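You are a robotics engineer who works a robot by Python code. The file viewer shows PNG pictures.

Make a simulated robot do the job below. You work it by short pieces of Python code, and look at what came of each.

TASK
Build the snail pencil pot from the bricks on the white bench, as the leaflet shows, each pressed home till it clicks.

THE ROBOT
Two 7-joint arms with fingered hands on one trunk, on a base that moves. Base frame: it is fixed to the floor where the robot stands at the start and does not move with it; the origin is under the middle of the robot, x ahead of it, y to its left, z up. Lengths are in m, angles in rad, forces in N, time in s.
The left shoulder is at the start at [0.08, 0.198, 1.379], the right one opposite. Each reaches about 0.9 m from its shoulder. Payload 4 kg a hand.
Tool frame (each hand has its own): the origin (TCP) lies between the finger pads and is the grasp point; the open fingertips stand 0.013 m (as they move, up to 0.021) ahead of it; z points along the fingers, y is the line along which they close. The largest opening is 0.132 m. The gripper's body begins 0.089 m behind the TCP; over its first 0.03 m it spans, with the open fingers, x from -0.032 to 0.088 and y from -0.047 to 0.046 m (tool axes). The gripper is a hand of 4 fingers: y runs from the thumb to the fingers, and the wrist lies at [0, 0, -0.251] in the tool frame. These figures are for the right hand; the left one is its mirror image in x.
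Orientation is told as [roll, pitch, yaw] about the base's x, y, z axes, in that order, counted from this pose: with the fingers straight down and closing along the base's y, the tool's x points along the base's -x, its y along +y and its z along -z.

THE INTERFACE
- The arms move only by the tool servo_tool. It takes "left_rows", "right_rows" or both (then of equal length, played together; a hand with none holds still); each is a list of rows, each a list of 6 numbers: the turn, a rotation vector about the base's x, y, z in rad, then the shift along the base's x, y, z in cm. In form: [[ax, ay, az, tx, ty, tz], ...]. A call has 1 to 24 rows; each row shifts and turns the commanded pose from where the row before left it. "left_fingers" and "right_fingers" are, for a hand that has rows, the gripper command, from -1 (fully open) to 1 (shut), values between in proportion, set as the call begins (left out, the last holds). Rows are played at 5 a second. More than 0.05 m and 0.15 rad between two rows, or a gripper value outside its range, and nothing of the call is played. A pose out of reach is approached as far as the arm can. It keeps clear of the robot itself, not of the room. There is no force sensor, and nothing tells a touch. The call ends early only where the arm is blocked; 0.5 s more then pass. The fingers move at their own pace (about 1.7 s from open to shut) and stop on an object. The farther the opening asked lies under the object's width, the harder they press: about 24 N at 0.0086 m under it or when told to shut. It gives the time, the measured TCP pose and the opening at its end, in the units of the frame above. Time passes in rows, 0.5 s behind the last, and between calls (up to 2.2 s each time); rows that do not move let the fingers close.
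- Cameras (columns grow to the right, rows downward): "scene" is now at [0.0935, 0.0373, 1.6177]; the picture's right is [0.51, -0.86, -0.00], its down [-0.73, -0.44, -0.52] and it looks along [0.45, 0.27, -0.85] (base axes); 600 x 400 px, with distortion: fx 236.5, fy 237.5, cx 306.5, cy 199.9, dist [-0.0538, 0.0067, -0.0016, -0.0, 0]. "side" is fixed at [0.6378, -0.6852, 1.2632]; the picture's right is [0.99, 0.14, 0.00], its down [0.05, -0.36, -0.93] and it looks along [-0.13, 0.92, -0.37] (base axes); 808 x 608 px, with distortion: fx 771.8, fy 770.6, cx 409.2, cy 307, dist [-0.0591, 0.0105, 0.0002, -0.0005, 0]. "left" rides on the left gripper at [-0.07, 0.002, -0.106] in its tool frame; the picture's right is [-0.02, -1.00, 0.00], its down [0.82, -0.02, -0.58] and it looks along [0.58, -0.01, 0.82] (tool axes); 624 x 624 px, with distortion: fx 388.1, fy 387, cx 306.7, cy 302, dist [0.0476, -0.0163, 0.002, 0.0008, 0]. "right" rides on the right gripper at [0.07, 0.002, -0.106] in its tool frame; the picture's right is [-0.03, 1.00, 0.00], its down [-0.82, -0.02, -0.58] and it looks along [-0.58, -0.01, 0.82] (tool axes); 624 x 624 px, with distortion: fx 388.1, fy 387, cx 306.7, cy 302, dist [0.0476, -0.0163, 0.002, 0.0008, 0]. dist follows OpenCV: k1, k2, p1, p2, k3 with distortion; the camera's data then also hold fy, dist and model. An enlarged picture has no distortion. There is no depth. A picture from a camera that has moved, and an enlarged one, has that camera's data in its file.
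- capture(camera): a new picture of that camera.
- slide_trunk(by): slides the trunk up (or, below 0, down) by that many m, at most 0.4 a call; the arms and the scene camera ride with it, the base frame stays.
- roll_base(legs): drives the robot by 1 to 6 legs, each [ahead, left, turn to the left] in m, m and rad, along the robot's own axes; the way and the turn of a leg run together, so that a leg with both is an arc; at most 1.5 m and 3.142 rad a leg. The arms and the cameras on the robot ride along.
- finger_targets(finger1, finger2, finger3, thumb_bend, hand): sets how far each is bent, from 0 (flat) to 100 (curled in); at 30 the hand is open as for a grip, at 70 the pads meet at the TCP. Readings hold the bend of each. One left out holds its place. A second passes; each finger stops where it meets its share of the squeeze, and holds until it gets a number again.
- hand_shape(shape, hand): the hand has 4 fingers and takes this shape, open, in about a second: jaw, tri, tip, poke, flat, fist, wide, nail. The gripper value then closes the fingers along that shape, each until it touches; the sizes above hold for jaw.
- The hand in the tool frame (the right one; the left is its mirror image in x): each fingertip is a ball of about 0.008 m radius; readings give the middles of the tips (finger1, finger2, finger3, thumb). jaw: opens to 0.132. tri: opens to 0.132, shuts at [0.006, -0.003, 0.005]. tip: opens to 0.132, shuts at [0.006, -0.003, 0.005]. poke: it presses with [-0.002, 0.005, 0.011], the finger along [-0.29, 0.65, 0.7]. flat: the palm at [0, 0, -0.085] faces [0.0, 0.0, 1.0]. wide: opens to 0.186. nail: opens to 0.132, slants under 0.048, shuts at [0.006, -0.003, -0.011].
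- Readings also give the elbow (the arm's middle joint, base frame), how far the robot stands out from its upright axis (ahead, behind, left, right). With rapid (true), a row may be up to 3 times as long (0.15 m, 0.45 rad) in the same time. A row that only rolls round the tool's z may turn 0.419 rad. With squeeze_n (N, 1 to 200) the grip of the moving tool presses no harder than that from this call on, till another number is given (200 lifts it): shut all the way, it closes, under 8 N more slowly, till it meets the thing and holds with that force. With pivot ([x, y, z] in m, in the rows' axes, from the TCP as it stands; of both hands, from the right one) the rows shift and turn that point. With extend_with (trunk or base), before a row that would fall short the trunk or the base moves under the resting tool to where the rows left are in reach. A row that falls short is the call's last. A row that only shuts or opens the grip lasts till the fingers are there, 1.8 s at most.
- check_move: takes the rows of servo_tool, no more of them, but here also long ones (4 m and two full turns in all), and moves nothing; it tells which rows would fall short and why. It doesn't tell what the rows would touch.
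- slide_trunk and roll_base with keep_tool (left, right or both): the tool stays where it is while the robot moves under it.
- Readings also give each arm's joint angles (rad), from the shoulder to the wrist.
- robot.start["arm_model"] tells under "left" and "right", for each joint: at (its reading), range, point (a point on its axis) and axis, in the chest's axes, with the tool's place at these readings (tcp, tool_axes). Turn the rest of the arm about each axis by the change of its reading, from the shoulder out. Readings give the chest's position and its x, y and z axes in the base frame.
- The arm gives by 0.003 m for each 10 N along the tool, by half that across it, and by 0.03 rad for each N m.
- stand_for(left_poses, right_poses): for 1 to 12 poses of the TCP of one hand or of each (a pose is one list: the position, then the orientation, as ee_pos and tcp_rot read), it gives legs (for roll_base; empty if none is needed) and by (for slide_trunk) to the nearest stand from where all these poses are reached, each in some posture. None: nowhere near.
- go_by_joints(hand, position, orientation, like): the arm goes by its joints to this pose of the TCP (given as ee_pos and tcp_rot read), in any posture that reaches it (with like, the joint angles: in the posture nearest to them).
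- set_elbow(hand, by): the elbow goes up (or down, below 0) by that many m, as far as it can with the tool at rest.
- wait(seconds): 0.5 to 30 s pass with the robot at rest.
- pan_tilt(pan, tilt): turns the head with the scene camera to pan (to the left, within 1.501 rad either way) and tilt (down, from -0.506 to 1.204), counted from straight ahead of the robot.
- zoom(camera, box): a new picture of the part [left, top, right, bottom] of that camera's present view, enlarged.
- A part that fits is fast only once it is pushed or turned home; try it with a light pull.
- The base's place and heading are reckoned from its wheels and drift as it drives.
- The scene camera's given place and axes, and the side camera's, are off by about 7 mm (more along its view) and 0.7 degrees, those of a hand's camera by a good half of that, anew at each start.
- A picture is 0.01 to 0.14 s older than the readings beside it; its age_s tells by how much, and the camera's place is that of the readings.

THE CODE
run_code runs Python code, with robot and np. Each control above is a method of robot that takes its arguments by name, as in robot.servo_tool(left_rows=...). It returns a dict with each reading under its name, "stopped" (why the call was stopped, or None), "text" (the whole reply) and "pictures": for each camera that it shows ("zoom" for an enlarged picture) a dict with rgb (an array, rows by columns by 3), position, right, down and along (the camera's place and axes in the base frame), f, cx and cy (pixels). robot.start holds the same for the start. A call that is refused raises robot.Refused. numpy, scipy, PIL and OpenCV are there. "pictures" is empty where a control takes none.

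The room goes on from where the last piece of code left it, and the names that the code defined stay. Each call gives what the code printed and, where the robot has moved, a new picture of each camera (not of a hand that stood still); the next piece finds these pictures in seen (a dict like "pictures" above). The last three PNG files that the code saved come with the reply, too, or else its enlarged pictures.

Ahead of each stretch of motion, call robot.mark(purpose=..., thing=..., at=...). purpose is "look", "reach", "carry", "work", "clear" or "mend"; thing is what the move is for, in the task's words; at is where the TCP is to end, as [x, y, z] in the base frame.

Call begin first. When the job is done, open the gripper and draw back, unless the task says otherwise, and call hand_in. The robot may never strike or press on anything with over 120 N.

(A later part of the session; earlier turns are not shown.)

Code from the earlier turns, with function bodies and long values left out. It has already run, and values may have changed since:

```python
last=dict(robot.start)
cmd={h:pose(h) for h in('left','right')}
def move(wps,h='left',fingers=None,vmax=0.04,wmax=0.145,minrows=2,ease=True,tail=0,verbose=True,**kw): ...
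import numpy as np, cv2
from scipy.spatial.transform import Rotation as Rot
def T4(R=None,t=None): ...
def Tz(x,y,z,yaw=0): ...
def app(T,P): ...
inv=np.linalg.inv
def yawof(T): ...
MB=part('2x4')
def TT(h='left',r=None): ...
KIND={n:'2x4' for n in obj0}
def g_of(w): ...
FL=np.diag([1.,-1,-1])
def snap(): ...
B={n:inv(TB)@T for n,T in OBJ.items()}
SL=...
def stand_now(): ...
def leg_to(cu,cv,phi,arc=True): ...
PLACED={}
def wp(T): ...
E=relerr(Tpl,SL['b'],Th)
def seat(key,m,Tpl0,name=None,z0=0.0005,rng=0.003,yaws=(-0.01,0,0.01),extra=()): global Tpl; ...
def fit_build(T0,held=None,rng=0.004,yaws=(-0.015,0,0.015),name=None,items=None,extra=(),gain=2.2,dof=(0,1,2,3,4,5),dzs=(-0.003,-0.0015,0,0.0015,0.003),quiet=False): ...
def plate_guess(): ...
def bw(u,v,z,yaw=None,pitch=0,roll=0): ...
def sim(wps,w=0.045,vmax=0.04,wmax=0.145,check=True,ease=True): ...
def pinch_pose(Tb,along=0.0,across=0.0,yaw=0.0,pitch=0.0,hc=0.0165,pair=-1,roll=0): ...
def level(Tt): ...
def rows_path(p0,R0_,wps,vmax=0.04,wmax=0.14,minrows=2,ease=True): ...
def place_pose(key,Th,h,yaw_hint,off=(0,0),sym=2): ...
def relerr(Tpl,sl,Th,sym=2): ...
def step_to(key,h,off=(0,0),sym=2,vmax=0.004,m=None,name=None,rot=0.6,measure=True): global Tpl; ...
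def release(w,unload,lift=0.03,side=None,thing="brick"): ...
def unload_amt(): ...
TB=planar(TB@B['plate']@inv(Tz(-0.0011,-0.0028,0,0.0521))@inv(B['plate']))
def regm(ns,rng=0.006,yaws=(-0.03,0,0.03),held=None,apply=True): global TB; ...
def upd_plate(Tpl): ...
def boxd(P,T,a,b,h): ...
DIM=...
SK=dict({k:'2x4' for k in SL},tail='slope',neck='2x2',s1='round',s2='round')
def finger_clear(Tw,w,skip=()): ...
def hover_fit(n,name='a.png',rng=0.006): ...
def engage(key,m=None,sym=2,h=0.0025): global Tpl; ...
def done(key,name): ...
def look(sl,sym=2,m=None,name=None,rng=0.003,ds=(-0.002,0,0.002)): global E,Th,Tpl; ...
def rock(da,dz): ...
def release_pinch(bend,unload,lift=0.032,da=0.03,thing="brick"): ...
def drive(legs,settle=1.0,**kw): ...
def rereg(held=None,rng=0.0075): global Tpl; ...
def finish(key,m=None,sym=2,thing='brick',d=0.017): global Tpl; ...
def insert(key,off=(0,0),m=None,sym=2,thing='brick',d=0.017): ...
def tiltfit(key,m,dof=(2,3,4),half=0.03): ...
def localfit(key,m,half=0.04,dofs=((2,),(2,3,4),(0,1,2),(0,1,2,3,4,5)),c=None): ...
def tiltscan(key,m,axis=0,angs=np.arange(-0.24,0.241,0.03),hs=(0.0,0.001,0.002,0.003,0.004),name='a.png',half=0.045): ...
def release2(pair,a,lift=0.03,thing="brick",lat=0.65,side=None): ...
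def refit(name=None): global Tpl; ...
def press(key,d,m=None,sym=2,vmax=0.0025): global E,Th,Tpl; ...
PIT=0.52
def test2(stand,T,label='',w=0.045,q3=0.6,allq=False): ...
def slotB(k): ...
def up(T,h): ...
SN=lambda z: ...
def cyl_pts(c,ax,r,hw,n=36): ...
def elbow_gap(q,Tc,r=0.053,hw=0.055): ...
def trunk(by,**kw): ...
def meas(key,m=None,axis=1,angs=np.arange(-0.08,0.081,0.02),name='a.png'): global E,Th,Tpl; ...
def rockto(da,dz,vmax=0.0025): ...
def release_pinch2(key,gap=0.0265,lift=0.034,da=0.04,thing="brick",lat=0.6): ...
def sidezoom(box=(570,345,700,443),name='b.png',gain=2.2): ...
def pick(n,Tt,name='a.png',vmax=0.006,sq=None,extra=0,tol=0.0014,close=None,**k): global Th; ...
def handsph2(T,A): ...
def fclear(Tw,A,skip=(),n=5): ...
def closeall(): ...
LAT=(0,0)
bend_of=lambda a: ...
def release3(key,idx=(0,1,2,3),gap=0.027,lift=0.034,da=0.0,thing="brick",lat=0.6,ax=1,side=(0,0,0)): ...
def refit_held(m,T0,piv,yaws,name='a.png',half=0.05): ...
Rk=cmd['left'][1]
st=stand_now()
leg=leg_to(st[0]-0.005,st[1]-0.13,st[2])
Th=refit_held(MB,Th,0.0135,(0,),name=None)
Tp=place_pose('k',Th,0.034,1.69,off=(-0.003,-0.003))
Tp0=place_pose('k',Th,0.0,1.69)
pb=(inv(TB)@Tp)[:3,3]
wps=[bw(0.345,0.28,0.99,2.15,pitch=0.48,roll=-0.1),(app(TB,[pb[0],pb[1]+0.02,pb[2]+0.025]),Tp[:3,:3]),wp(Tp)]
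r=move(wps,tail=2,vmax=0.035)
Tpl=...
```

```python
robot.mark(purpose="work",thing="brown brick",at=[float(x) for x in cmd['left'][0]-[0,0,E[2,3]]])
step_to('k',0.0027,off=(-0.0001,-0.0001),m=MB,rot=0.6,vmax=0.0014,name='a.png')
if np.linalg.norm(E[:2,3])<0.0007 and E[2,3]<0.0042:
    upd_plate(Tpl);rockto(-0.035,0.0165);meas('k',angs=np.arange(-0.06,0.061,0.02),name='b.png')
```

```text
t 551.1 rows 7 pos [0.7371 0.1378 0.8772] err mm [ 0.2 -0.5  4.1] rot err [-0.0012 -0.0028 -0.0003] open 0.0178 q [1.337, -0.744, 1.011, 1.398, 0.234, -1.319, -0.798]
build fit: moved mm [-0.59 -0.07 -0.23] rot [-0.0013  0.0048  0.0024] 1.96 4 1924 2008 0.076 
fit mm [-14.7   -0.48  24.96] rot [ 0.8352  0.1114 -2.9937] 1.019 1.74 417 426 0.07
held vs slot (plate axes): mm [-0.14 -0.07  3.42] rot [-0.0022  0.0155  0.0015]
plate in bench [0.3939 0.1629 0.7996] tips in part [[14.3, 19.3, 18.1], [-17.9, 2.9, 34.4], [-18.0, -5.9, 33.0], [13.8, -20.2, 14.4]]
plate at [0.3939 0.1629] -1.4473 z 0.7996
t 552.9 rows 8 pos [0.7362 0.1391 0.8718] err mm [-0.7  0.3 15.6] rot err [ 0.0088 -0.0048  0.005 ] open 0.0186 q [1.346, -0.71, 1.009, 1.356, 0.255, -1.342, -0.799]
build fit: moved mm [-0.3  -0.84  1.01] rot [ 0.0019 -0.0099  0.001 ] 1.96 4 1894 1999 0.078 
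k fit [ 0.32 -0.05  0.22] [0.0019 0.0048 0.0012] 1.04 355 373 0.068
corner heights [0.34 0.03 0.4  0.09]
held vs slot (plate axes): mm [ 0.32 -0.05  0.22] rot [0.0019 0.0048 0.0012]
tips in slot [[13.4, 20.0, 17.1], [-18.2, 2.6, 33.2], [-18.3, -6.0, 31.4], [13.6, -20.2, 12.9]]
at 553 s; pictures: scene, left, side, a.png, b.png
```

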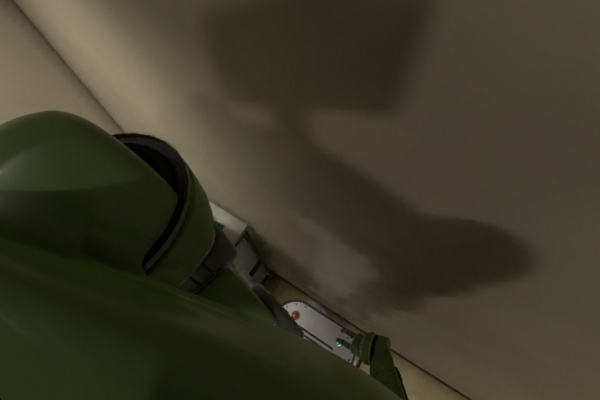

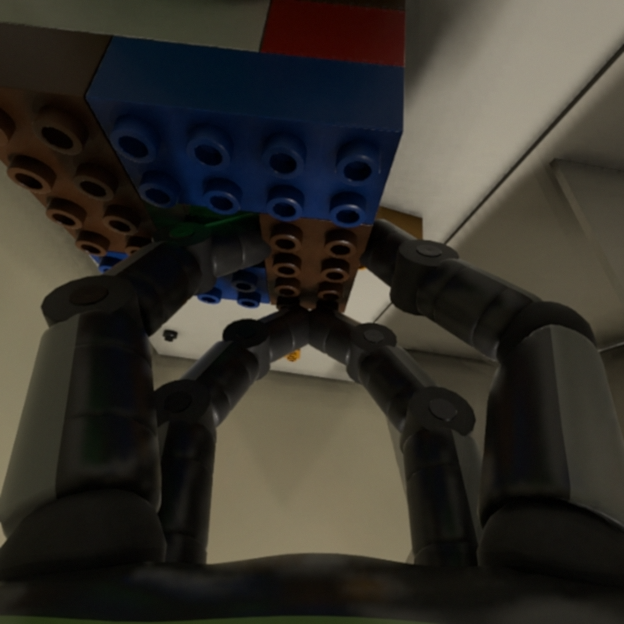

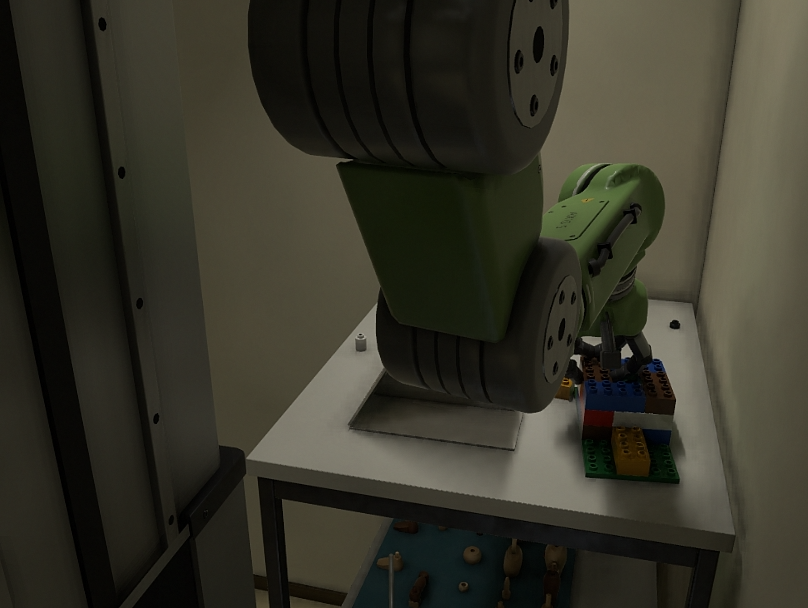

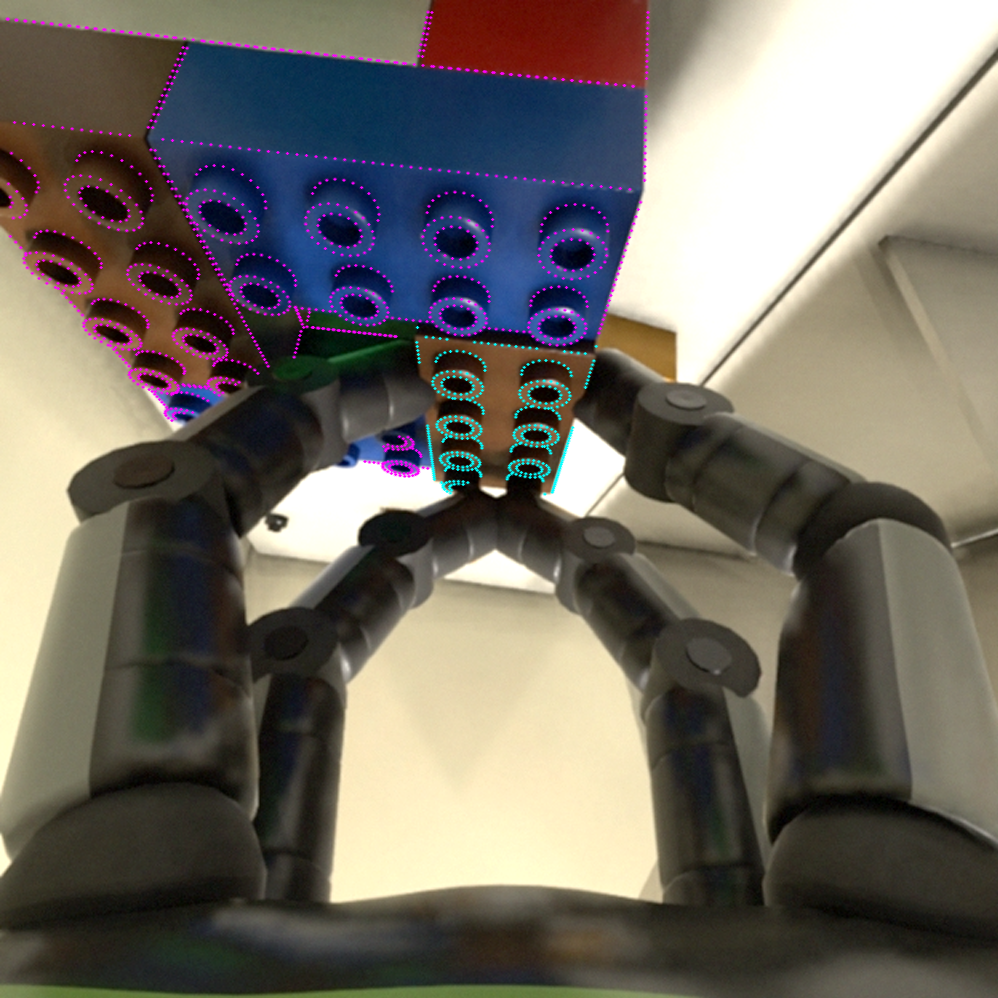

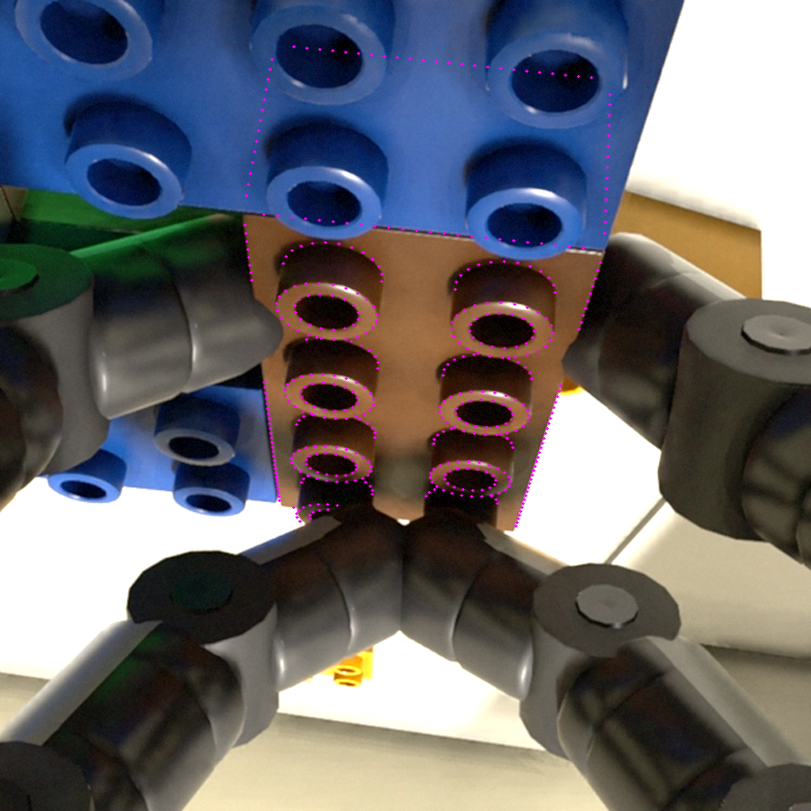

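```python
seat('k',MB,Tpl)
z,T1=localfit('k',MB,half=0.045,dofs=((2,),(2,3,4)))
```

```text
build fit: moved mm [-0.    0.01 -0.  ] rot [ 0.0001  0.0001 -0.0002] 1.75 4 1868 1973 0.077 
k height mm -0.05 (res 0.113 ) free fit [ 0.32 -0.06  0.21] [0.0024 0.0046 0.0016] 369 379 0.072
local build [ 0.14 -0.13 -0.03] [-0.0008 -0.0016  0.0023] 444 0.062 shift at slot [ 0.11 -0.16 -0.06]
k (2,) [0.   0.   0.03] [ 0. -0. -0.] 354 373 0.08
k (2, 3, 4) [0.   0.   0.19] [-0.0014  0.0069 -0.    ] 359 373 0.069
at 553 s; pictures: 1396_zoom.png, 1397_zoom.png, 1398_zoom.png
```

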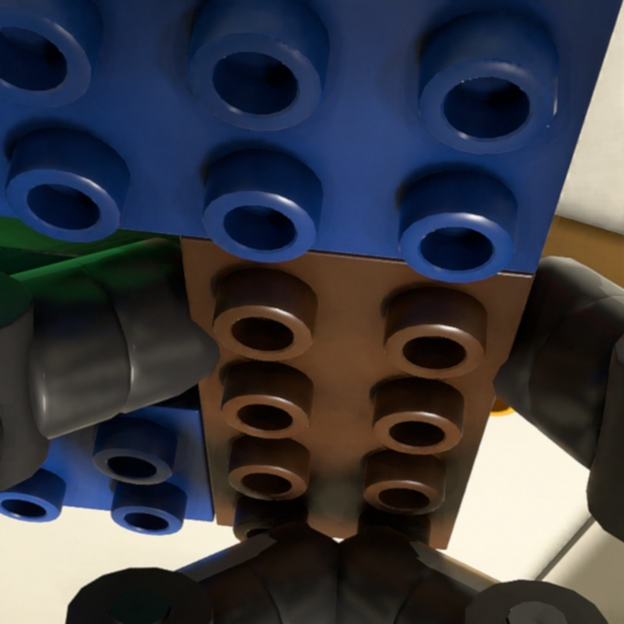

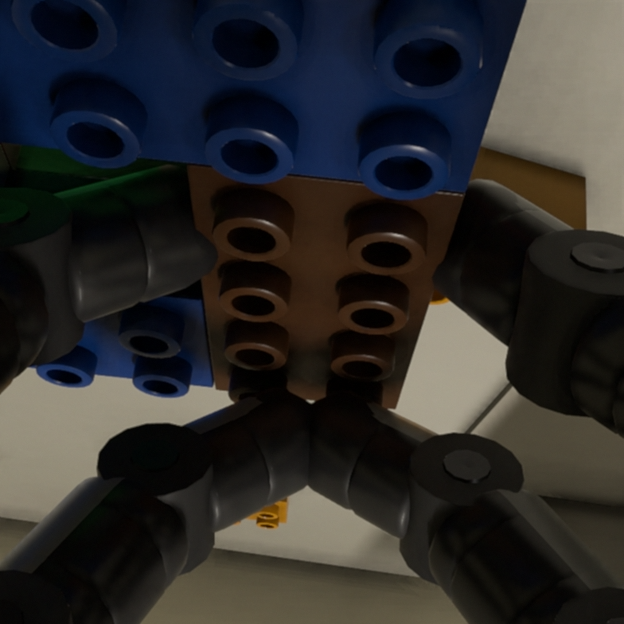

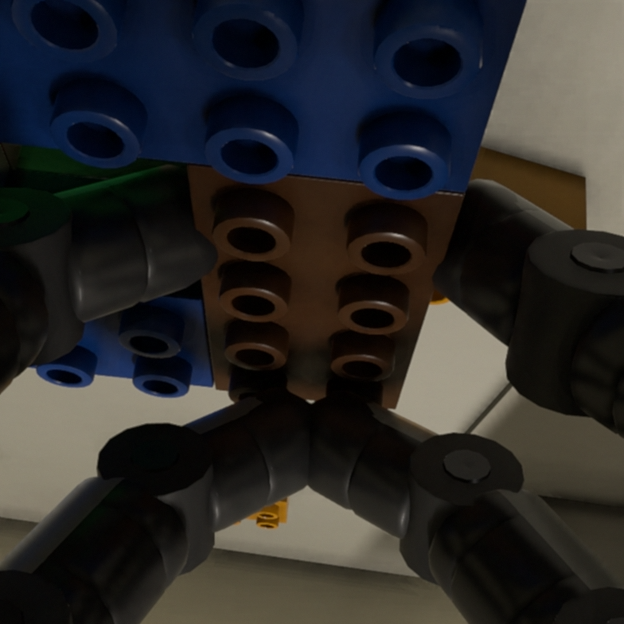

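```python
robot.mark(purpose="work", thing="brown brick", at=[float(x) for x in cmd['left'][0]])
rockto(-0.02,0.0005)
print(meas('k',angs=np.arange(-0.04,0.041,0.02)))
```

```text
t 553.8 rows 4 pos [0.7362 0.1392 0.8716] err mm [-0.8  0.1 16.2] rot err [ 0.0127 -0.0046  0.003 ] open 0.0187 q [1.353, -0.702, 1.016, 1.346, 0.278, -1.363, -0.806]
build fit: moved mm [-0.34 -0.85  1.08] rot [ 0.0011 -0.0067  0.0006] 1.64 4 1881 1990 0.078 
k fit [ 0.21 -0.07 -0.02] [ 0.0005 -0.0013  0.0015] 1.04 370 381 0.078
corner heights [-0.07  0.01 -0.06  0.03]
held vs slot (plate axes): mm [ 0.21 -0.07 -0.02] rot [ 0.0005 -0.0013  0.0015]
tips in slot [[12.5, 20.5, 16.1], [-18.6, 2.6, 32.4], [-17.2, -5.7, 33.0], [13.5, -20.3, 12.7]]
None
at 554 s; pictures: scene, side, a.png
```

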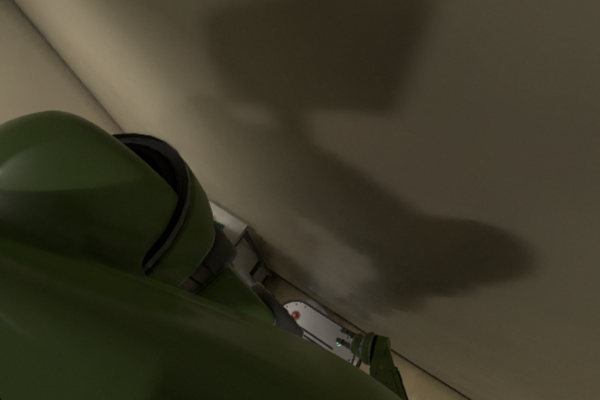

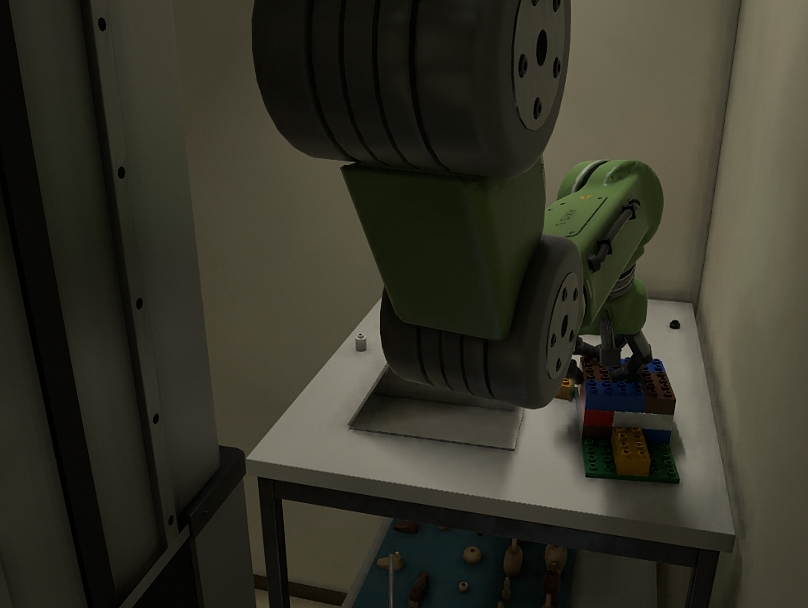

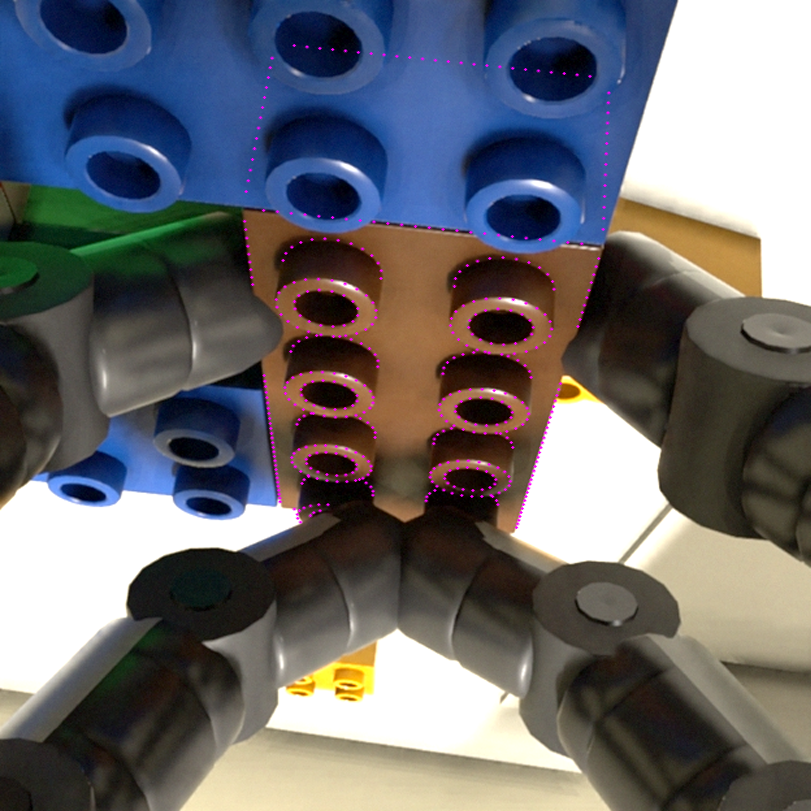

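```python
release3('k',idx=(0,3),gap=0.0265,da=0.05,thing="brown brick")
done('k','brownFarL')
refit()
print(seat('k',MB,Tpl))
print(stand_now())
print(last['left'].keys() if isinstance(last.get('left'),dict) else last.keys())
```

```text
556.2 {'finger1': 59.11169632004222, 'thumb_bend': 59.980451524743515} [[-0.0181, 0.0272, 0.0048], [0.0175, 0.0046, 0.0052], [0.0175, -0.0041, 0.0049], [-0.0174, -0.024, 0.0046]]
t 557.7 rows 6 pos [0.7364 0.139  0.9056] err mm [0.2 0.4 0.5] rot err [-0.0034 -0.0006  0.0007] open 0.036 q [1.337, -0.771, 1.077, 1.435, 0.276, -1.426, -0.771]
build fit: moved mm [-0.52 -1.53  1.82] rot [ 0.0029 -0.0042 -0.0006] 2.76 4 2980 3054 0.063 
plate at [0.3923 0.1632] -1.4479 z 0.8001
build fit: moved mm [-0.02 -0.1   0.05] rot [-0.0013  0.0008  0.0003] 2.11 4 2198 2251 0.071 
k height mm -0.13 (res 0.067 ) free fit [ 0.16  0.08 -0.05] [ 0.0021 -0.0024  0.0007] 487 507 0.066
-0.00012726314065832772
[ 0.2207 -0.4079  0.0155]
dict_keys(['stopped', 'text', 'time', 'left_ee_pos', 'left_tcp_rot', 'left_opening', 'left_shape', 'left_bend', 'left_fingertips', 'left_joint angles', 'left_elbow', 'right_ee_pos', 'right_tcp_rot', 'right_opening', 'right_shape', 'right_bend', 'right_fingertips', 'right_joint angles', 'right_elbow', 'trunk travel left (down, up)', 'robot x, y, heading', 'stands out', 'chest position', 'chest axes', 'head pan, tilt', 'pictures', 'arm_model', "left joints allow a turn about the tool's z of", 'stopped in row 3 (left hand)', 'taken', "right joints allow a turn about the tool's z of", 'stopped in row 13 (left hand)', 'stopped in leg 1', 'stopped in row 6 (left hand)', 'stopped in row 1 (left hand)'])
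at 558 s; pictures: scene, left, side, 1418_zoom.png, 1419_zoom.png, 1420_zoom.png
```

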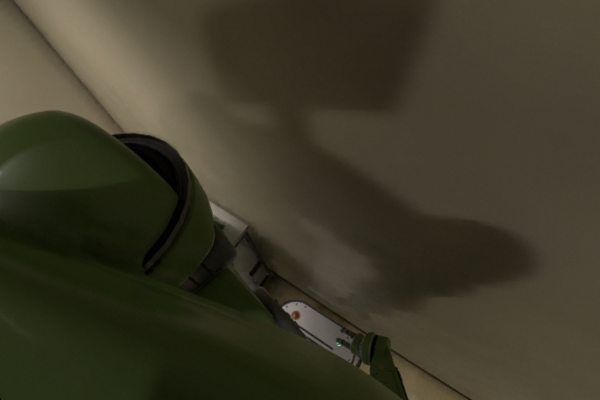

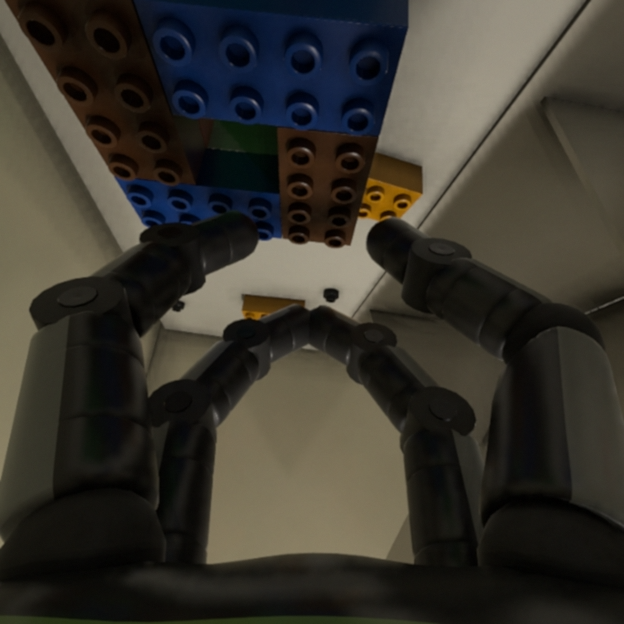

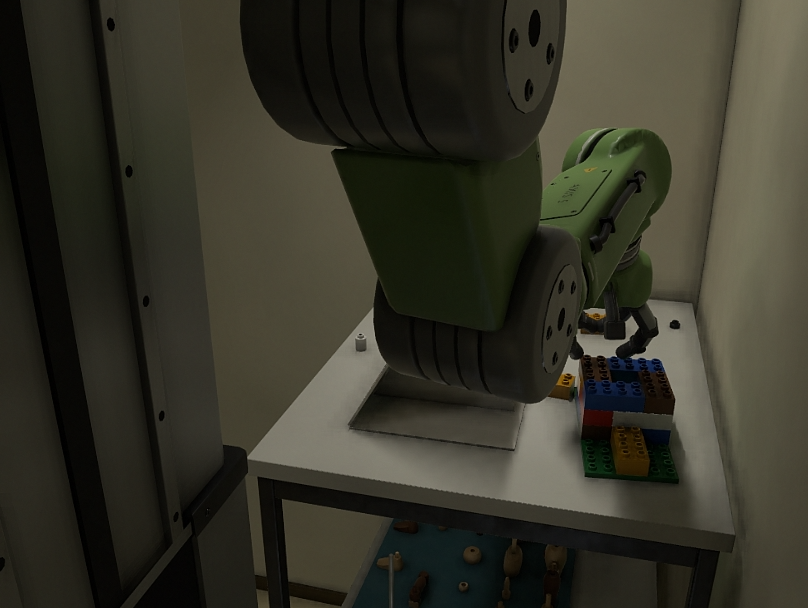

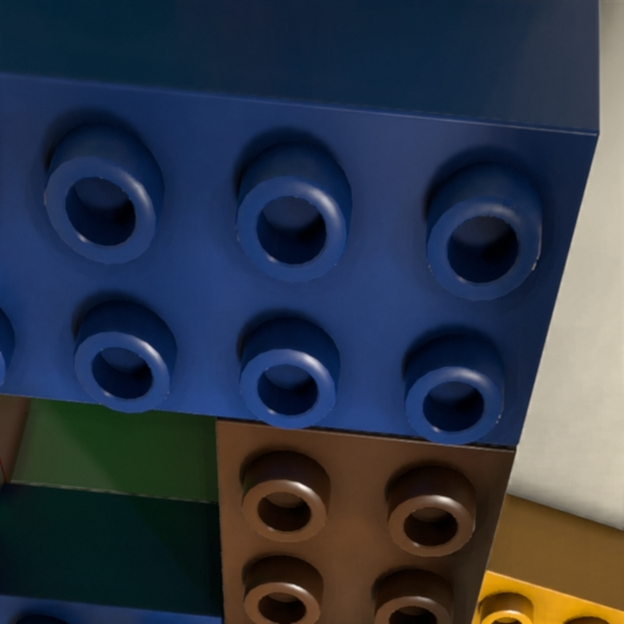

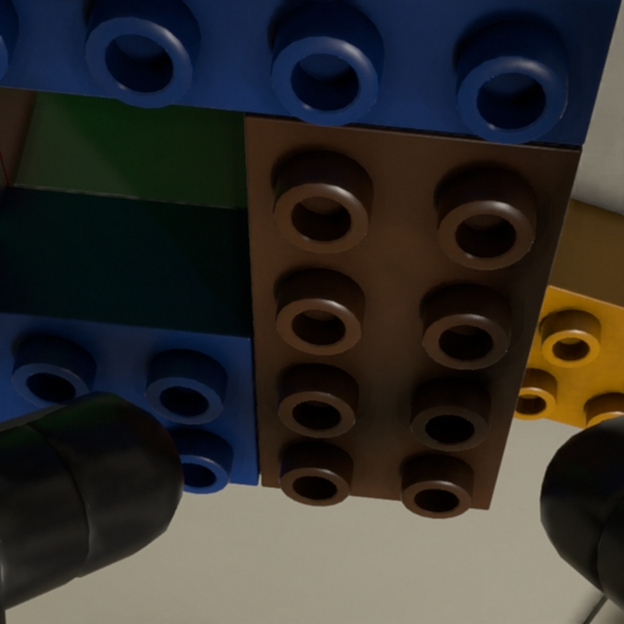

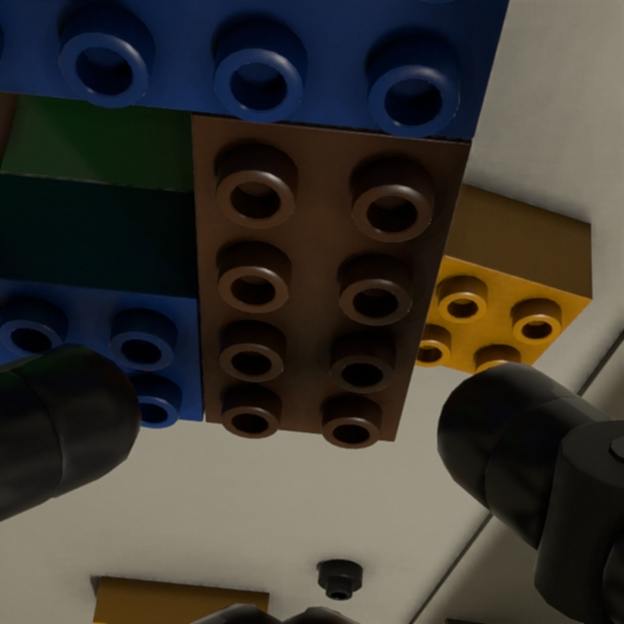

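View /workdir/runs/start0/leaf_full.png

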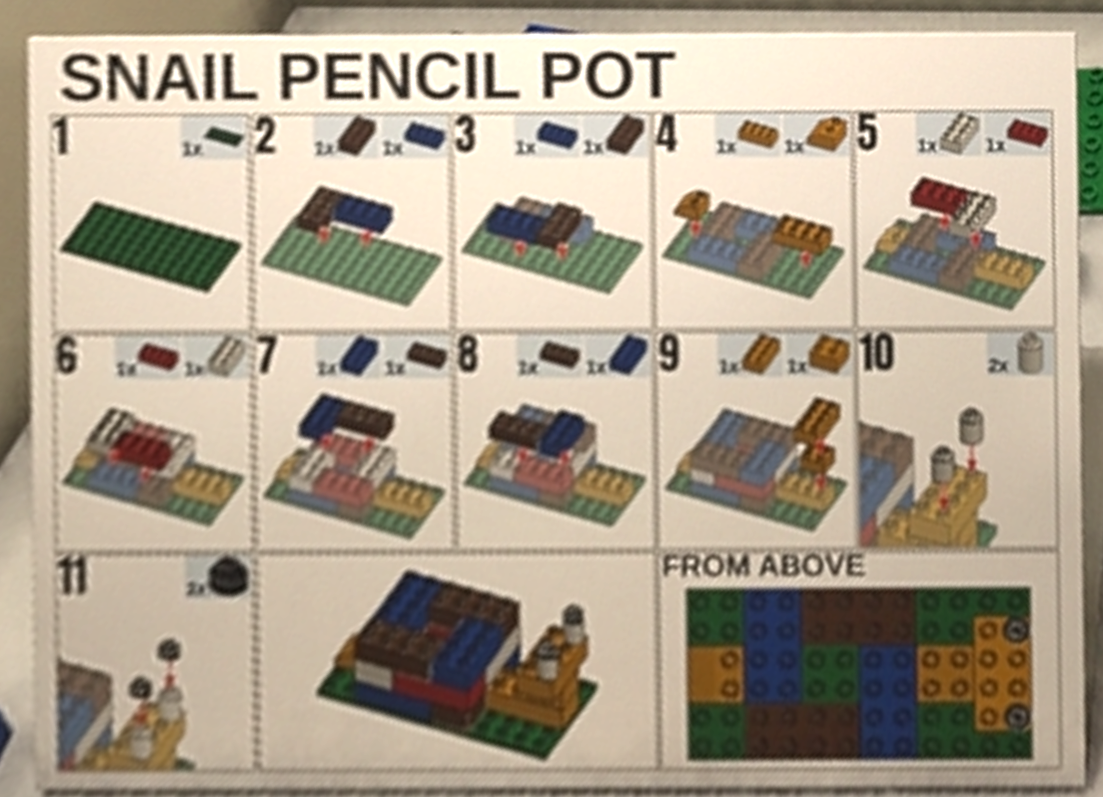

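```python
import inspect
for n,T in B.items(): print(n,np.round(T[:3,3],4),round(yawof(T),3),KIND.get(n))
print(DIM); print(SK); 
for k in SL: print(k,np.round(slotB(k)[:3,3],4),round(yawof(slotB(k)),3))
print(PLACED); print(np.round(TB,4)); print(LAT,PIT)
T=inv(TB)@TT(); print(np.round(T,4)); print(last['left_joint angles'], last['chest position'], last['trunk travel left (down, up)'], last['left_bend'])
print(robot.start['arm_model']['left'])
```

```text
yelA [0.3575 0.4549 0.7983] 0.138 2x4
yel22 [0.3153 0.2421 0.7983] -0.151 2x2
round1 [0.0496 0.3931 0.7983] -0.167 round
round2 [0.0313 0.2979 0.7983] 0.204 round
black1 [0.309  0.4038 0.7983] 0.0 eye
black2 [0.466  0.497  0.7983] 0.0 eye
plate [0.3923 0.1632 0.7983] -1.448 plate
{'2x4': (0.032, 0.016, 0.0236), '2x2': (0.016, 0.016, 0.0236), 'slope': (0.016, 0.016, 0.0236), 'round': (0.008, 0.008, 0.0236), 'eye': (0.008, 0.008, 0.011), 'plate': (0.096, 0.048, 0.0115)}
{'a': '2x4', 'b': '2x4', 'c': '2x4', 'd': '2x4', 'body': '2x4', 'tail': 'slope', 'e': '2x4', 'f': '2x4', 'g': '2x4', 'h': '2x4', 'i': '2x4', 'j': '2x4', 'k': '2x4', 'l': '2x4', 'neck': '2x2', 'head': '2x4', 's1': 'round', 's2': 'round'}
a [0.4023 0.2128 0.8054] 0.123
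b [0.4241 0.1671 0.8054] -1.448
c [0.3566 0.191  0.8054] -1.448
d [0.3784 0.1454 0.8054] 0.123
body [0.4001 0.0997 0.8054] -1.448
tail [0.3825 0.2426 0.8054] -1.448
e [0.4101 0.1493 0.8246] 0.123
f [0.4201 0.1989 0.8246] -1.448
g [0.3605 0.1593 0.8246] -1.448
h [0.3705 0.2089 0.8246] 0.123
i [0.4023 0.2128 0.8438] 0.123
j [0.4241 0.1671 0.8438] -1.448
k [0.3566 0.191  0.8438] -1.448
l [0.3784 0.1454 0.8438] 0.123
neck [0.4021 0.0838 0.8246] -1.448
head [0.4021 0.0838 0.8438] 0.123
s1 [0.3793 0.0729 0.863 ] -1.448
s2 [0.4269 0.0788 0.863 ] -1.448
{'b': 'blueLeft', 'a': 'brownFront', 'd': 'brownMid', 'c': 'blueNear', 'body': 'yelB', 'tail': 'slope', 'f': 'redNear', 'e': 'whiteNear', 'h': 'whiteFar', 'g': 'redFar', 'j': 'brownFarR', 'i': 'blueMid', 'l': 'blueFar', 'k': 'brownFarL'}
[[ 0.9919  0.1271  0.      0.3595]
 [-0.1271  0.9919 -0.     -0.0055]
 [-0.      0.      1.      0.    ]
 [ 0.      0.      0.      1.    ]]
(0, 0) 0.52
[[-0.1549  0.9879 -0.0073  0.3555]
 [ 0.8405  0.1357  0.5246  0.1912]
 [ 0.5193  0.0751 -0.8513  0.9056]
 [ 0.      0.      0.      1.    ]]
[1.337, -0.771, 1.077, 1.435, 0.276, -1.426, -0.771] [0.5273, -0.4384, 1.3726] [-0.783, 0.057] [59.0, 71.0, 72.0, 60.0]
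{'at': [0.11572, -0.821, 1.59349, 1.19119, 1.03987, -2.57192, 2.4953], 'range': [[-1.8675, 1.8675], [-1.15192, 2.16421], [-0.45379, 1.65806], [0.03491, 2.56563], [-2.86234, 2.86234], [-2.86234, 2.86234], [-3.00197, 3.00197]], 'point': [[0.0788, 0.1973, 0.1003], [0.0789, 0.1973, 0.0002], [-0.0431, 0.1831, -0.1143], [0.099, 0.1997, -0.2093], [0.2023, 0.2117, -0.2052], [0.3927, 0.2338, -0.1256], [0.3928, 0.2339, -0.1956]], 'axis': [[-0.0008, -0.0002, 1.0], [0.1154, -0.9933, -0.0001], [0.1154, -0.9933, -0.0001], [0.1154, -0.9933, -0.0001], [-0.9174, -0.1065, -0.3835], [-0.6927, -0.5218, 0.4978], [-0.0022, -0.0015, 1.0]], 'slides': [False, False, False, False, False, False, False], 'tcp': [0.3932, 0.2341, -0.3769], 'tool_axes': [[-1.0, 0.0007, -0.0022], [0.0007, 1.0, 0.0015], [0.0022, 0.0015, -1.0]]}
at 558 s; pictures: none, as the robot has not moved
```

```python
for pit in (0.12,0.18,0.25):
    Tg=pinch_pose(B['yel22'],pitch=pit,hc=0.017)
    print('pitch',pit,np.round(Tg[:3,3],3))
    fclear(TB@Tg,[0.030]*4,skip=('yel22',))
    test2(SN(1.373),Tg,'pick',q3=1.0)
    Th_=inv(Tg)@B['yel22']
    for yh in (0,3.1):
      for k in range(4):
        Tp=slotB('neck')@Tz(0,0,0,k*np.pi/2)@inv(Th_)
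        if abs(Tp[1,0])>0.8 and (Tp[1,0]>0)==(yh==0):
            fclear(TB@Tp,[0.027,0.005,0.005,0.027],skip=('yel22',))
            for z in (1.373,1.42): test2(SN(z),Tp,'place %s %.2f'%('cam-v' if yh==0 else 'cam+v',z),q3=1.0)
```

```text
pitch 0.12 [0.332 0.24  0.822]
hand clearance mm {'c': -16.3, 'h': -13.1, 'k': -9.2, 'g': -6.8, 'plate': 1.0}
pick         r=0.45 D=0.545 err=0 q [ 1.54 -0.03  1.    0.5   0.68 -1.79 -2.73] arm [136. 325.  18.] hand [140. 316.  43.]
hand clearance mm {'l': 3.5, 'e': 3.5, 'j': 4.7, 'g': 5.5, 'body': 7.9}
place cam-v 1.37 r=0.30 D=0.407 err=0 q [ 1.19 -0.64  1.    1.34  0.58 -1.95 -0.45] arm [ 51. 498. 123.] hand [ 42. 486. 117.]
place cam-v 1.42 r=0.30 D=0.440 err=0 q [ 1.19 -0.63  1.    1.18  0.48 -1.74 -0.55] arm [ 51. 498. 123.] hand [ 42. 486. 117.]
hand clearance mm {'body': 7.9, 'plate': 23.0, 'bench': 34.5, 'j': 35.1, 'l': 35.1}
place cam+v 1.37 r=0.32 D=0.424 err=0 q [ 1.23 -0.56  1.    1.26  0.88 -2.27  2.85] arm [ 55. 472. 114.] hand [ 40. 442. 128.]
place cam+v 1.42 r=0.32 D=0.456 err=0 q [ 1.23 -0.55  1.    1.09  0.73 -2.03  2.7 ] arm [ 55. 472. 116.] hand [ 40. 442. 128.]
pitch 0.18 [0.332 0.24  0.823]
hand clearance mm {'c': -16.0, 'h': -12.6, 'k': -8.8, 'g': -5.0, 'plate': 3.1}
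pick         r=0.46 D=0.547 err=0 q [ 1.58 -0.02  1.    0.47  0.74 -1.79 -2.77] arm [136. 323.   3.] hand [145. 316.  36.]
hand clearance mm {'l': 3.8, 'e': 3.8, 'j': 5.5, 'g': 6.7, 'body': 7.9}
place cam-v 1.37 r=0.29 D=0.398 err=0 q [ 1.17 -0.69  1.    1.38  0.5  -1.87 -0.47] arm [ 49. 513. 128.] hand [ 42. 491. 118.]
place cam-v 1.42 r=0.29 D=0.432 err=0 q [ 1.17 -0.68  1.    1.22  0.41 -1.66 -0.55] arm [ 49. 513. 128.] hand [ 42. 491. 118.]
hand clearance mm {'body': 7.9, 'plate': 23.0, 'j': 33.2, 'l': 33.2, 'bench': 34.5}
place cam+v 1.37 r=0.34 D=0.436 err=2 q [ 1.25 -0.02  0.04  1.86  1.34 -2.82 -2.99] arm [ 56. 457. 107.] hand [ 40. 435. 127.]
place cam+v 1.42 r=0.34 D=0.467 err=0 q [ 1.25 -0.5   1.    1.03  0.79 -2.1   2.72] arm [ 56. 457. 110.] hand [ 40. 435. 127.]
pitch 0.25 [0.331 0.24  0.825]
hand clearance mm {'c': -13.6, 'h': -12.5, 'k': -6.7, 'g': -3.7, 'plate': 5.6}
pick         r=0.46 D=0.552 err=0 q [ 1.61  0.    1.    0.43  0.81 -1.8  -2.82] arm [136. 320. -15.] hand [145. 316.  24.]
hand clearance mm {'l': 4.3, 'e': 4.5, 'j': 6.5, 'body': 7.9, 'g': 8.0}
place cam-v 1.37 r=0.27 D=0.389 err=0 q [ 1.13 -0.74  1.    1.42  0.42 -1.77 -0.48] arm [ 47. 531. 134.] hand [ 42. 491. 120.]
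place cam-v 1.42 r=0.27 D=0.424 err=0 q [ 1.13 -0.73  1.    1.26  0.33 -1.57 -0.54] arm [ 47. 531. 134.] hand [ 42. 491. 120.]
hand clearance mm {'body': 7.9, 'plate': 23.0, 'l': 30.6, 'j': 30.6, 'bench': 34.5}
place cam+v 1.37 r=0.35 D=0.450 err=0 q [ 1.27 -0.15  0.39  1.59  1.38 -2.83 -2.99] arm [ 58. 439. 102.] hand [ 40. 428. 125.]
place cam+v 1.42 r=0.35 D=0.481 err=0 q [ 1.27 -0.43  1.    0.95  0.86 -2.18  2.75] arm [ 59. 440. 105.] hand [ 40. 428. 125.]
at 558 s; pictures: none, as the robot has not moved
```

```python
print(FL)
for pit in (0.10,0.15,0.2):
    Tg=pinch_pose(B['yel22'],yaw=np.pi,pitch=pit,hc=0.017)
    print('pitch',pit,np.round(Tg[:3,3],3))
    fclear(TB@Tg,[0.030]*4,skip=('yel22',),n=6)
    fclear(TB@Tg,[0.030,0.005,0.005,0.030],skip=('yel22',),n=6)
    for z in (1.373,1.33): test2(SN(z),Tg,'pick',q3=1.0)
Tg=pinch_pose(B['yel22'],yaw=np.pi,pitch=0.15,hc=0.017)
Th_=TB@up(Tg,0.036)
p0=cmd['left'][0]
mid=TB@up(Tg,0.075)
Rm=Rot.from_rotvec(Rot.from_matrix(Th_[:3,:3]@cmd['left'][1].T).as_rotvec()*0.7).as_matrix()@cmd['left'][1]
wps=[(mid[:3,3],Rm),wp(Th_)]
print(sim(wps))
rows,_,_=rows_path(*cmd['left'],wps)
p,R=cmd['left']
for r in rows:
    R=Rot.from_rotvec(r[:3]).as_matrix()@R;p=p+np.array(r[3:])/100
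    fclear(T4(R,p),[0.031]*4,n=3)
```

```text
[[ 1.  0.  0.]
 [ 0. -1.  0.]
 [ 0.  0. -1.]]
pitch 0.1 [0.298 0.245 0.822]
hand clearance mm {'bench': 8.2, 'plate': 15.1, 'k': 16.2, 'c': 18.1, 'h': 18.9, 'g': 20.2}
hand clearance mm {'bench': 8.2, 'plate': 15.1, 'k': 16.2, 'c': 18.1, 'h': 18.9, 'g': 20.2}
pick         r=0.45 D=0.543 err=0 q [ 1.5  -0.04  1.    0.51  0.44 -1.76  0.46] arm [132. 328.  38.] hand [ 99. 313.  21.]
pick         r=0.45 D=0.520 err=0 q [ 1.5  -0.07  1.    0.7   0.55 -1.98  0.55] arm [132. 328.  36.] hand [ 99. 313.  21.]
pitch 0.15 [0.298 0.245 0.823]
hand clearance mm {'bench': 8.2, 'k': 13.4, 'plate': 15.1, 'h': 17.2, 'c': 18.1, 'g': 18.4}
hand clearance mm {'bench': 8.2, 'k': 13.4, 'plate': 15.1, 'h': 17.2, 'c': 18.1, 'g': 18.4}
pick         r=0.45 D=0.542 err=0 q [ 1.47 -0.05  1.    0.52  0.39 -1.76  0.5 ] arm [119. 330.  47.] hand [ 93. 313.  22.]
pick         r=0.45 D=0.519 err=0 q [ 1.47 -0.07  1.    0.7   0.5  -1.97  0.58] arm [119. 330.  45.] hand [ 93. 313.  22.]
pitch 0.2 [0.299 0.245 0.824]
hand clearance mm {'bench': 8.2, 'k': 10.6, 'plate': 15.1, 'h': 15.4, 'g': 16.6, 'c': 17.8}
hand clearance mm {'bench': 8.2, 'k': 10.6, 'plate': 15.1, 'h': 15.4, 'g': 16.6, 'c': 17.8}
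pick         r=0.45 D=0.542 err=0 q [ 1.44 -0.05  1.    0.52  0.34 -1.76  0.53] arm [107. 332.  55.] hand [ 88. 314.  23.]
pick         r=0.45 D=0.520 err=0 q [ 1.44 -0.08  1.    0.7   0.45 -1.97  0.6 ] arm [107. 332.  53.] hand [ 88. 314.  23.]
rows 13 min clearance mm [wall,left wall,leaflet] arm [ 94. 330.  53.] @ [ 2 12 12] hand [ 88. 313.  30.] @ [ 0 12 12] ik 0.0 q end [ 1.47 -0.08  1.04  0.62  0.47 -1.92  0.55]
True
hand clearance mm {'k': 18.1, 'i': 19.2, 'j': 23.4}
hand clearance mm {'i': 17.7, 'k': 19.5, 'j': 25.4}
hand clearance mm {'i': 17.5, 'k': 17.9, 'j': 30.5}
hand clearance mm {'k': 17.3, 'i': 17.4, 'h': 36.5}
hand clearance mm {'k': 17.1, 'i': 18.5, 'h': 36.3}
hand clearance mm {'k': 20.4, 'i': 24.4, 'h': 38.1}
hand clearance mm {'k': 27.7, 'i': 34.6, 'leaflet': 36.9}
hand clearance mm {'leaflet': 35.0, 'k': 35.1, 'h': 46.1}
hand clearance mm {'k': 31.1, 'leaflet': 33.3, 'h': 40.4}
hand clearance mm {'k': 24.9, 'h': 30.3, 'leaflet': 31.4}
hand clearance mm {'k': 21.8, 'h': 24.1, 'leaflet': 30.4}
hand clearance mm {'k': 19.9, 'h': 20.7, 'yel22': 28.0}
hand clearance mm {'k': 18.8, 'h': 19.1, 'yel22': 25.3}
hand clearance mm {'k': 18.3, 'h': 18.5, 'yel22': 24.2}
at 558 s; pictures: scene, side
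```

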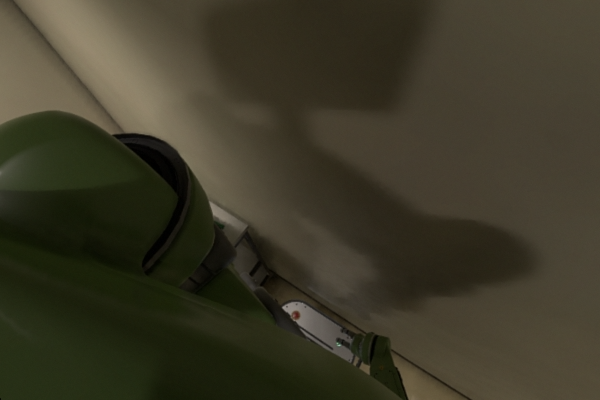

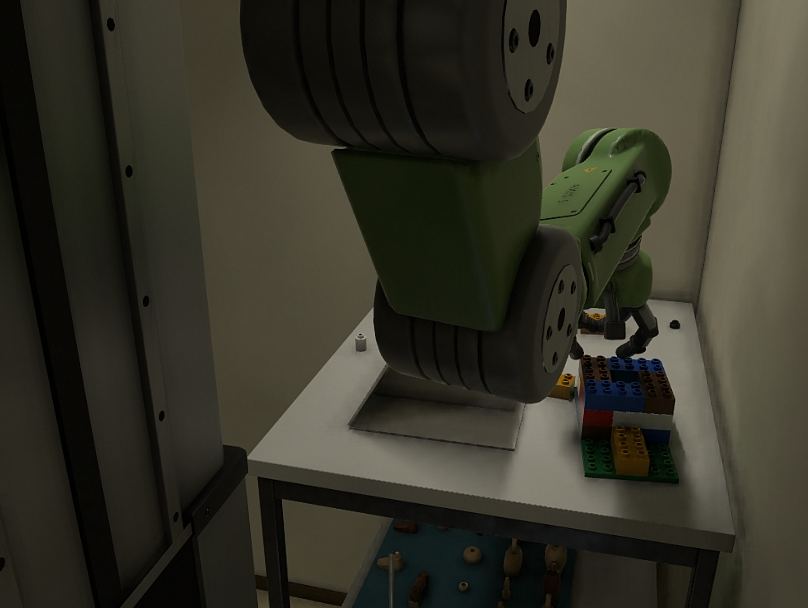

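```python
robot.mark(purpose="reach",thing="yellow 2x2 brick",at=[float(x) for x in (TB@Tg)[:3,3]])
r=move(wps,fingers=g_of(0.046),tail=1)
Tt=hover_fit('yel22')
print(last['left_fingertips'])
```

```text
t 560.7 rows 14 pos [0.6867 0.2005 0.8597] err mm [0.1 1.2 0.8] rot err [0.0018 0.0026 0.0013] open 0.0467 q [1.473, -0.093, 1.066, 0.607, 0.463, -1.911, 0.55]
fit mm [-26.89  -0.64  56.97] rot [-0.2433  0.0072  3.1185] 0.898 3.12 328 360 0.057
yel22 vs map mm [0.7 0.6 1. ] 0.015
[[-0.0182, 0.03, 0.0061], [0.0183, 0.0316, 0.0051], [0.0176, -0.0307, 0.0049], [-0.0182, -0.0308, 0.0053]]
at 561 s; pictures: scene, left, side, a.png
```

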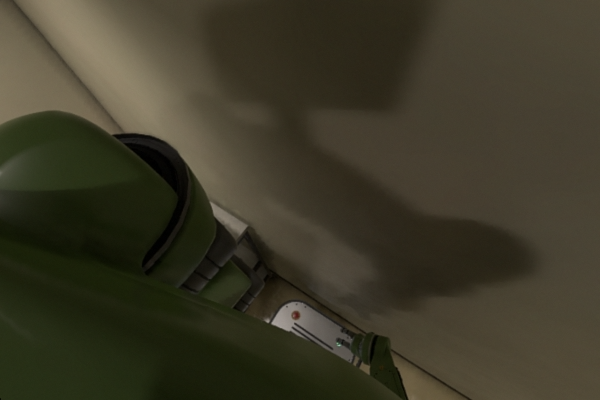

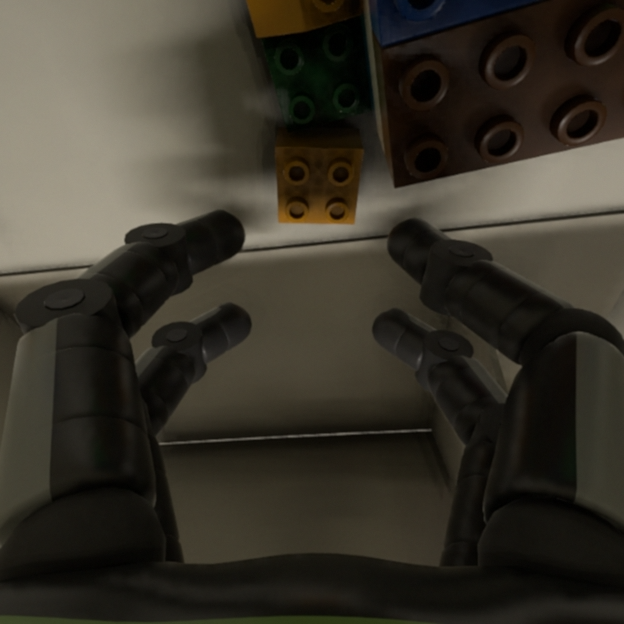

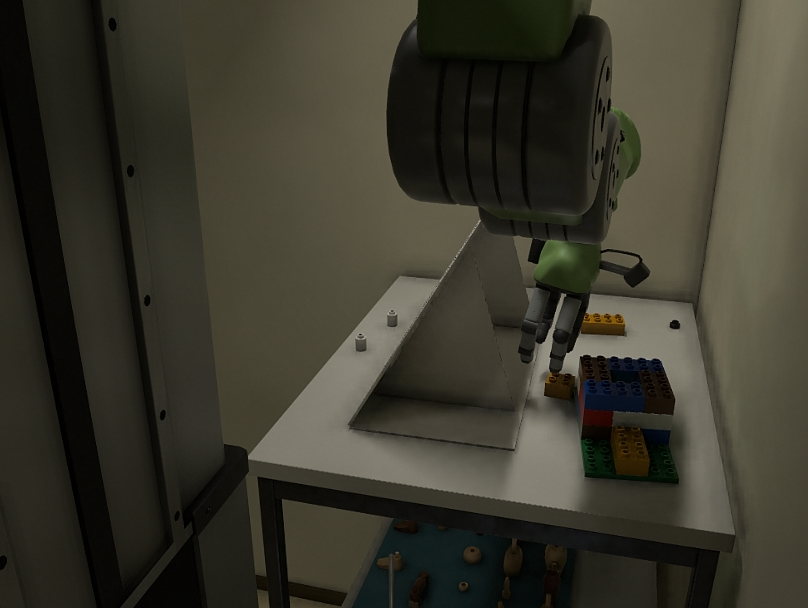

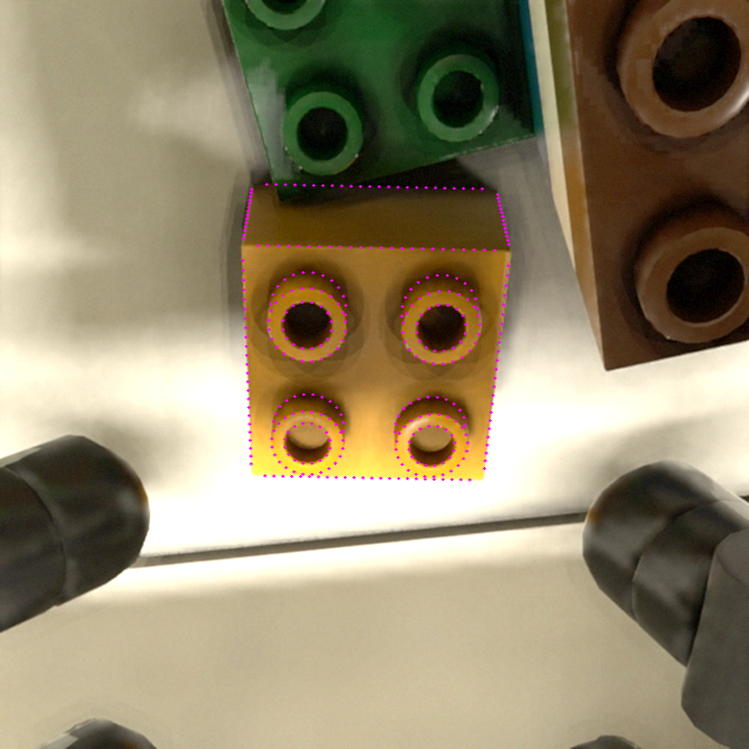

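```python
Th=pick('yel22',Tt,yaw=np.pi,pitch=0.15,hc=0.0165,extra=1.2)
```

```text
t 562.7 rows 8 pos [0.6876 0.1993 0.823 ] err mm [ 0.9  0.3 -0.3] rot err [-0.0006  0.0053 -0.0055] open 0.0467 q [1.471, -0.045, 0.958, 0.578, 0.405, -1.792, 0.517]
fit mm [-20.19   1.01  19.72] rot [-0.2467  0.001   3.1295] 0.995 2.8 336 352 0.062
part off by mm (base axes) [0.2 1.  1.6]
t 563.3 rows 2 pos [0.6876 0.1987 0.8238] err mm [ 0.6 -1.2 -0.9] rot err [ 0.0013  0.0048 -0.0058] open 0.0467 q [1.471, -0.044, 0.962, 0.578, 0.407, -1.794, 0.517]
grip 564.6 0.0275 [[-0.0188, 0.0221, 0.0061], [0.0182, 0.0186, 0.0054], [0.0184, -0.0177, 0.0049], [-0.0181, -0.024, 0.0044]] [61.0, 64.0, 64.0, 60.0] None
[[-0.0182, 0.0197, 0.005], [0.0181, 0.0046, 0.005], [0.0181, -0.0047, 0.0049], [-0.0183, -0.0225, 0.0056]] [63.0, 71.0, 71.0, 61.0]
fit mm [-20.02  -0.63  20.81] rot [ 0.234  -0.0179 -3.1314] 0.876 2.29 306 330 0.063
tips in part [[0.5, 20.5, 15.7], [-35.4, 5.4, 21.2], [-35.3, -3.9, 21.4], [0.6, -21.7, 15.5]]
at 566 s; pictures: scene, left, side, a.png
```

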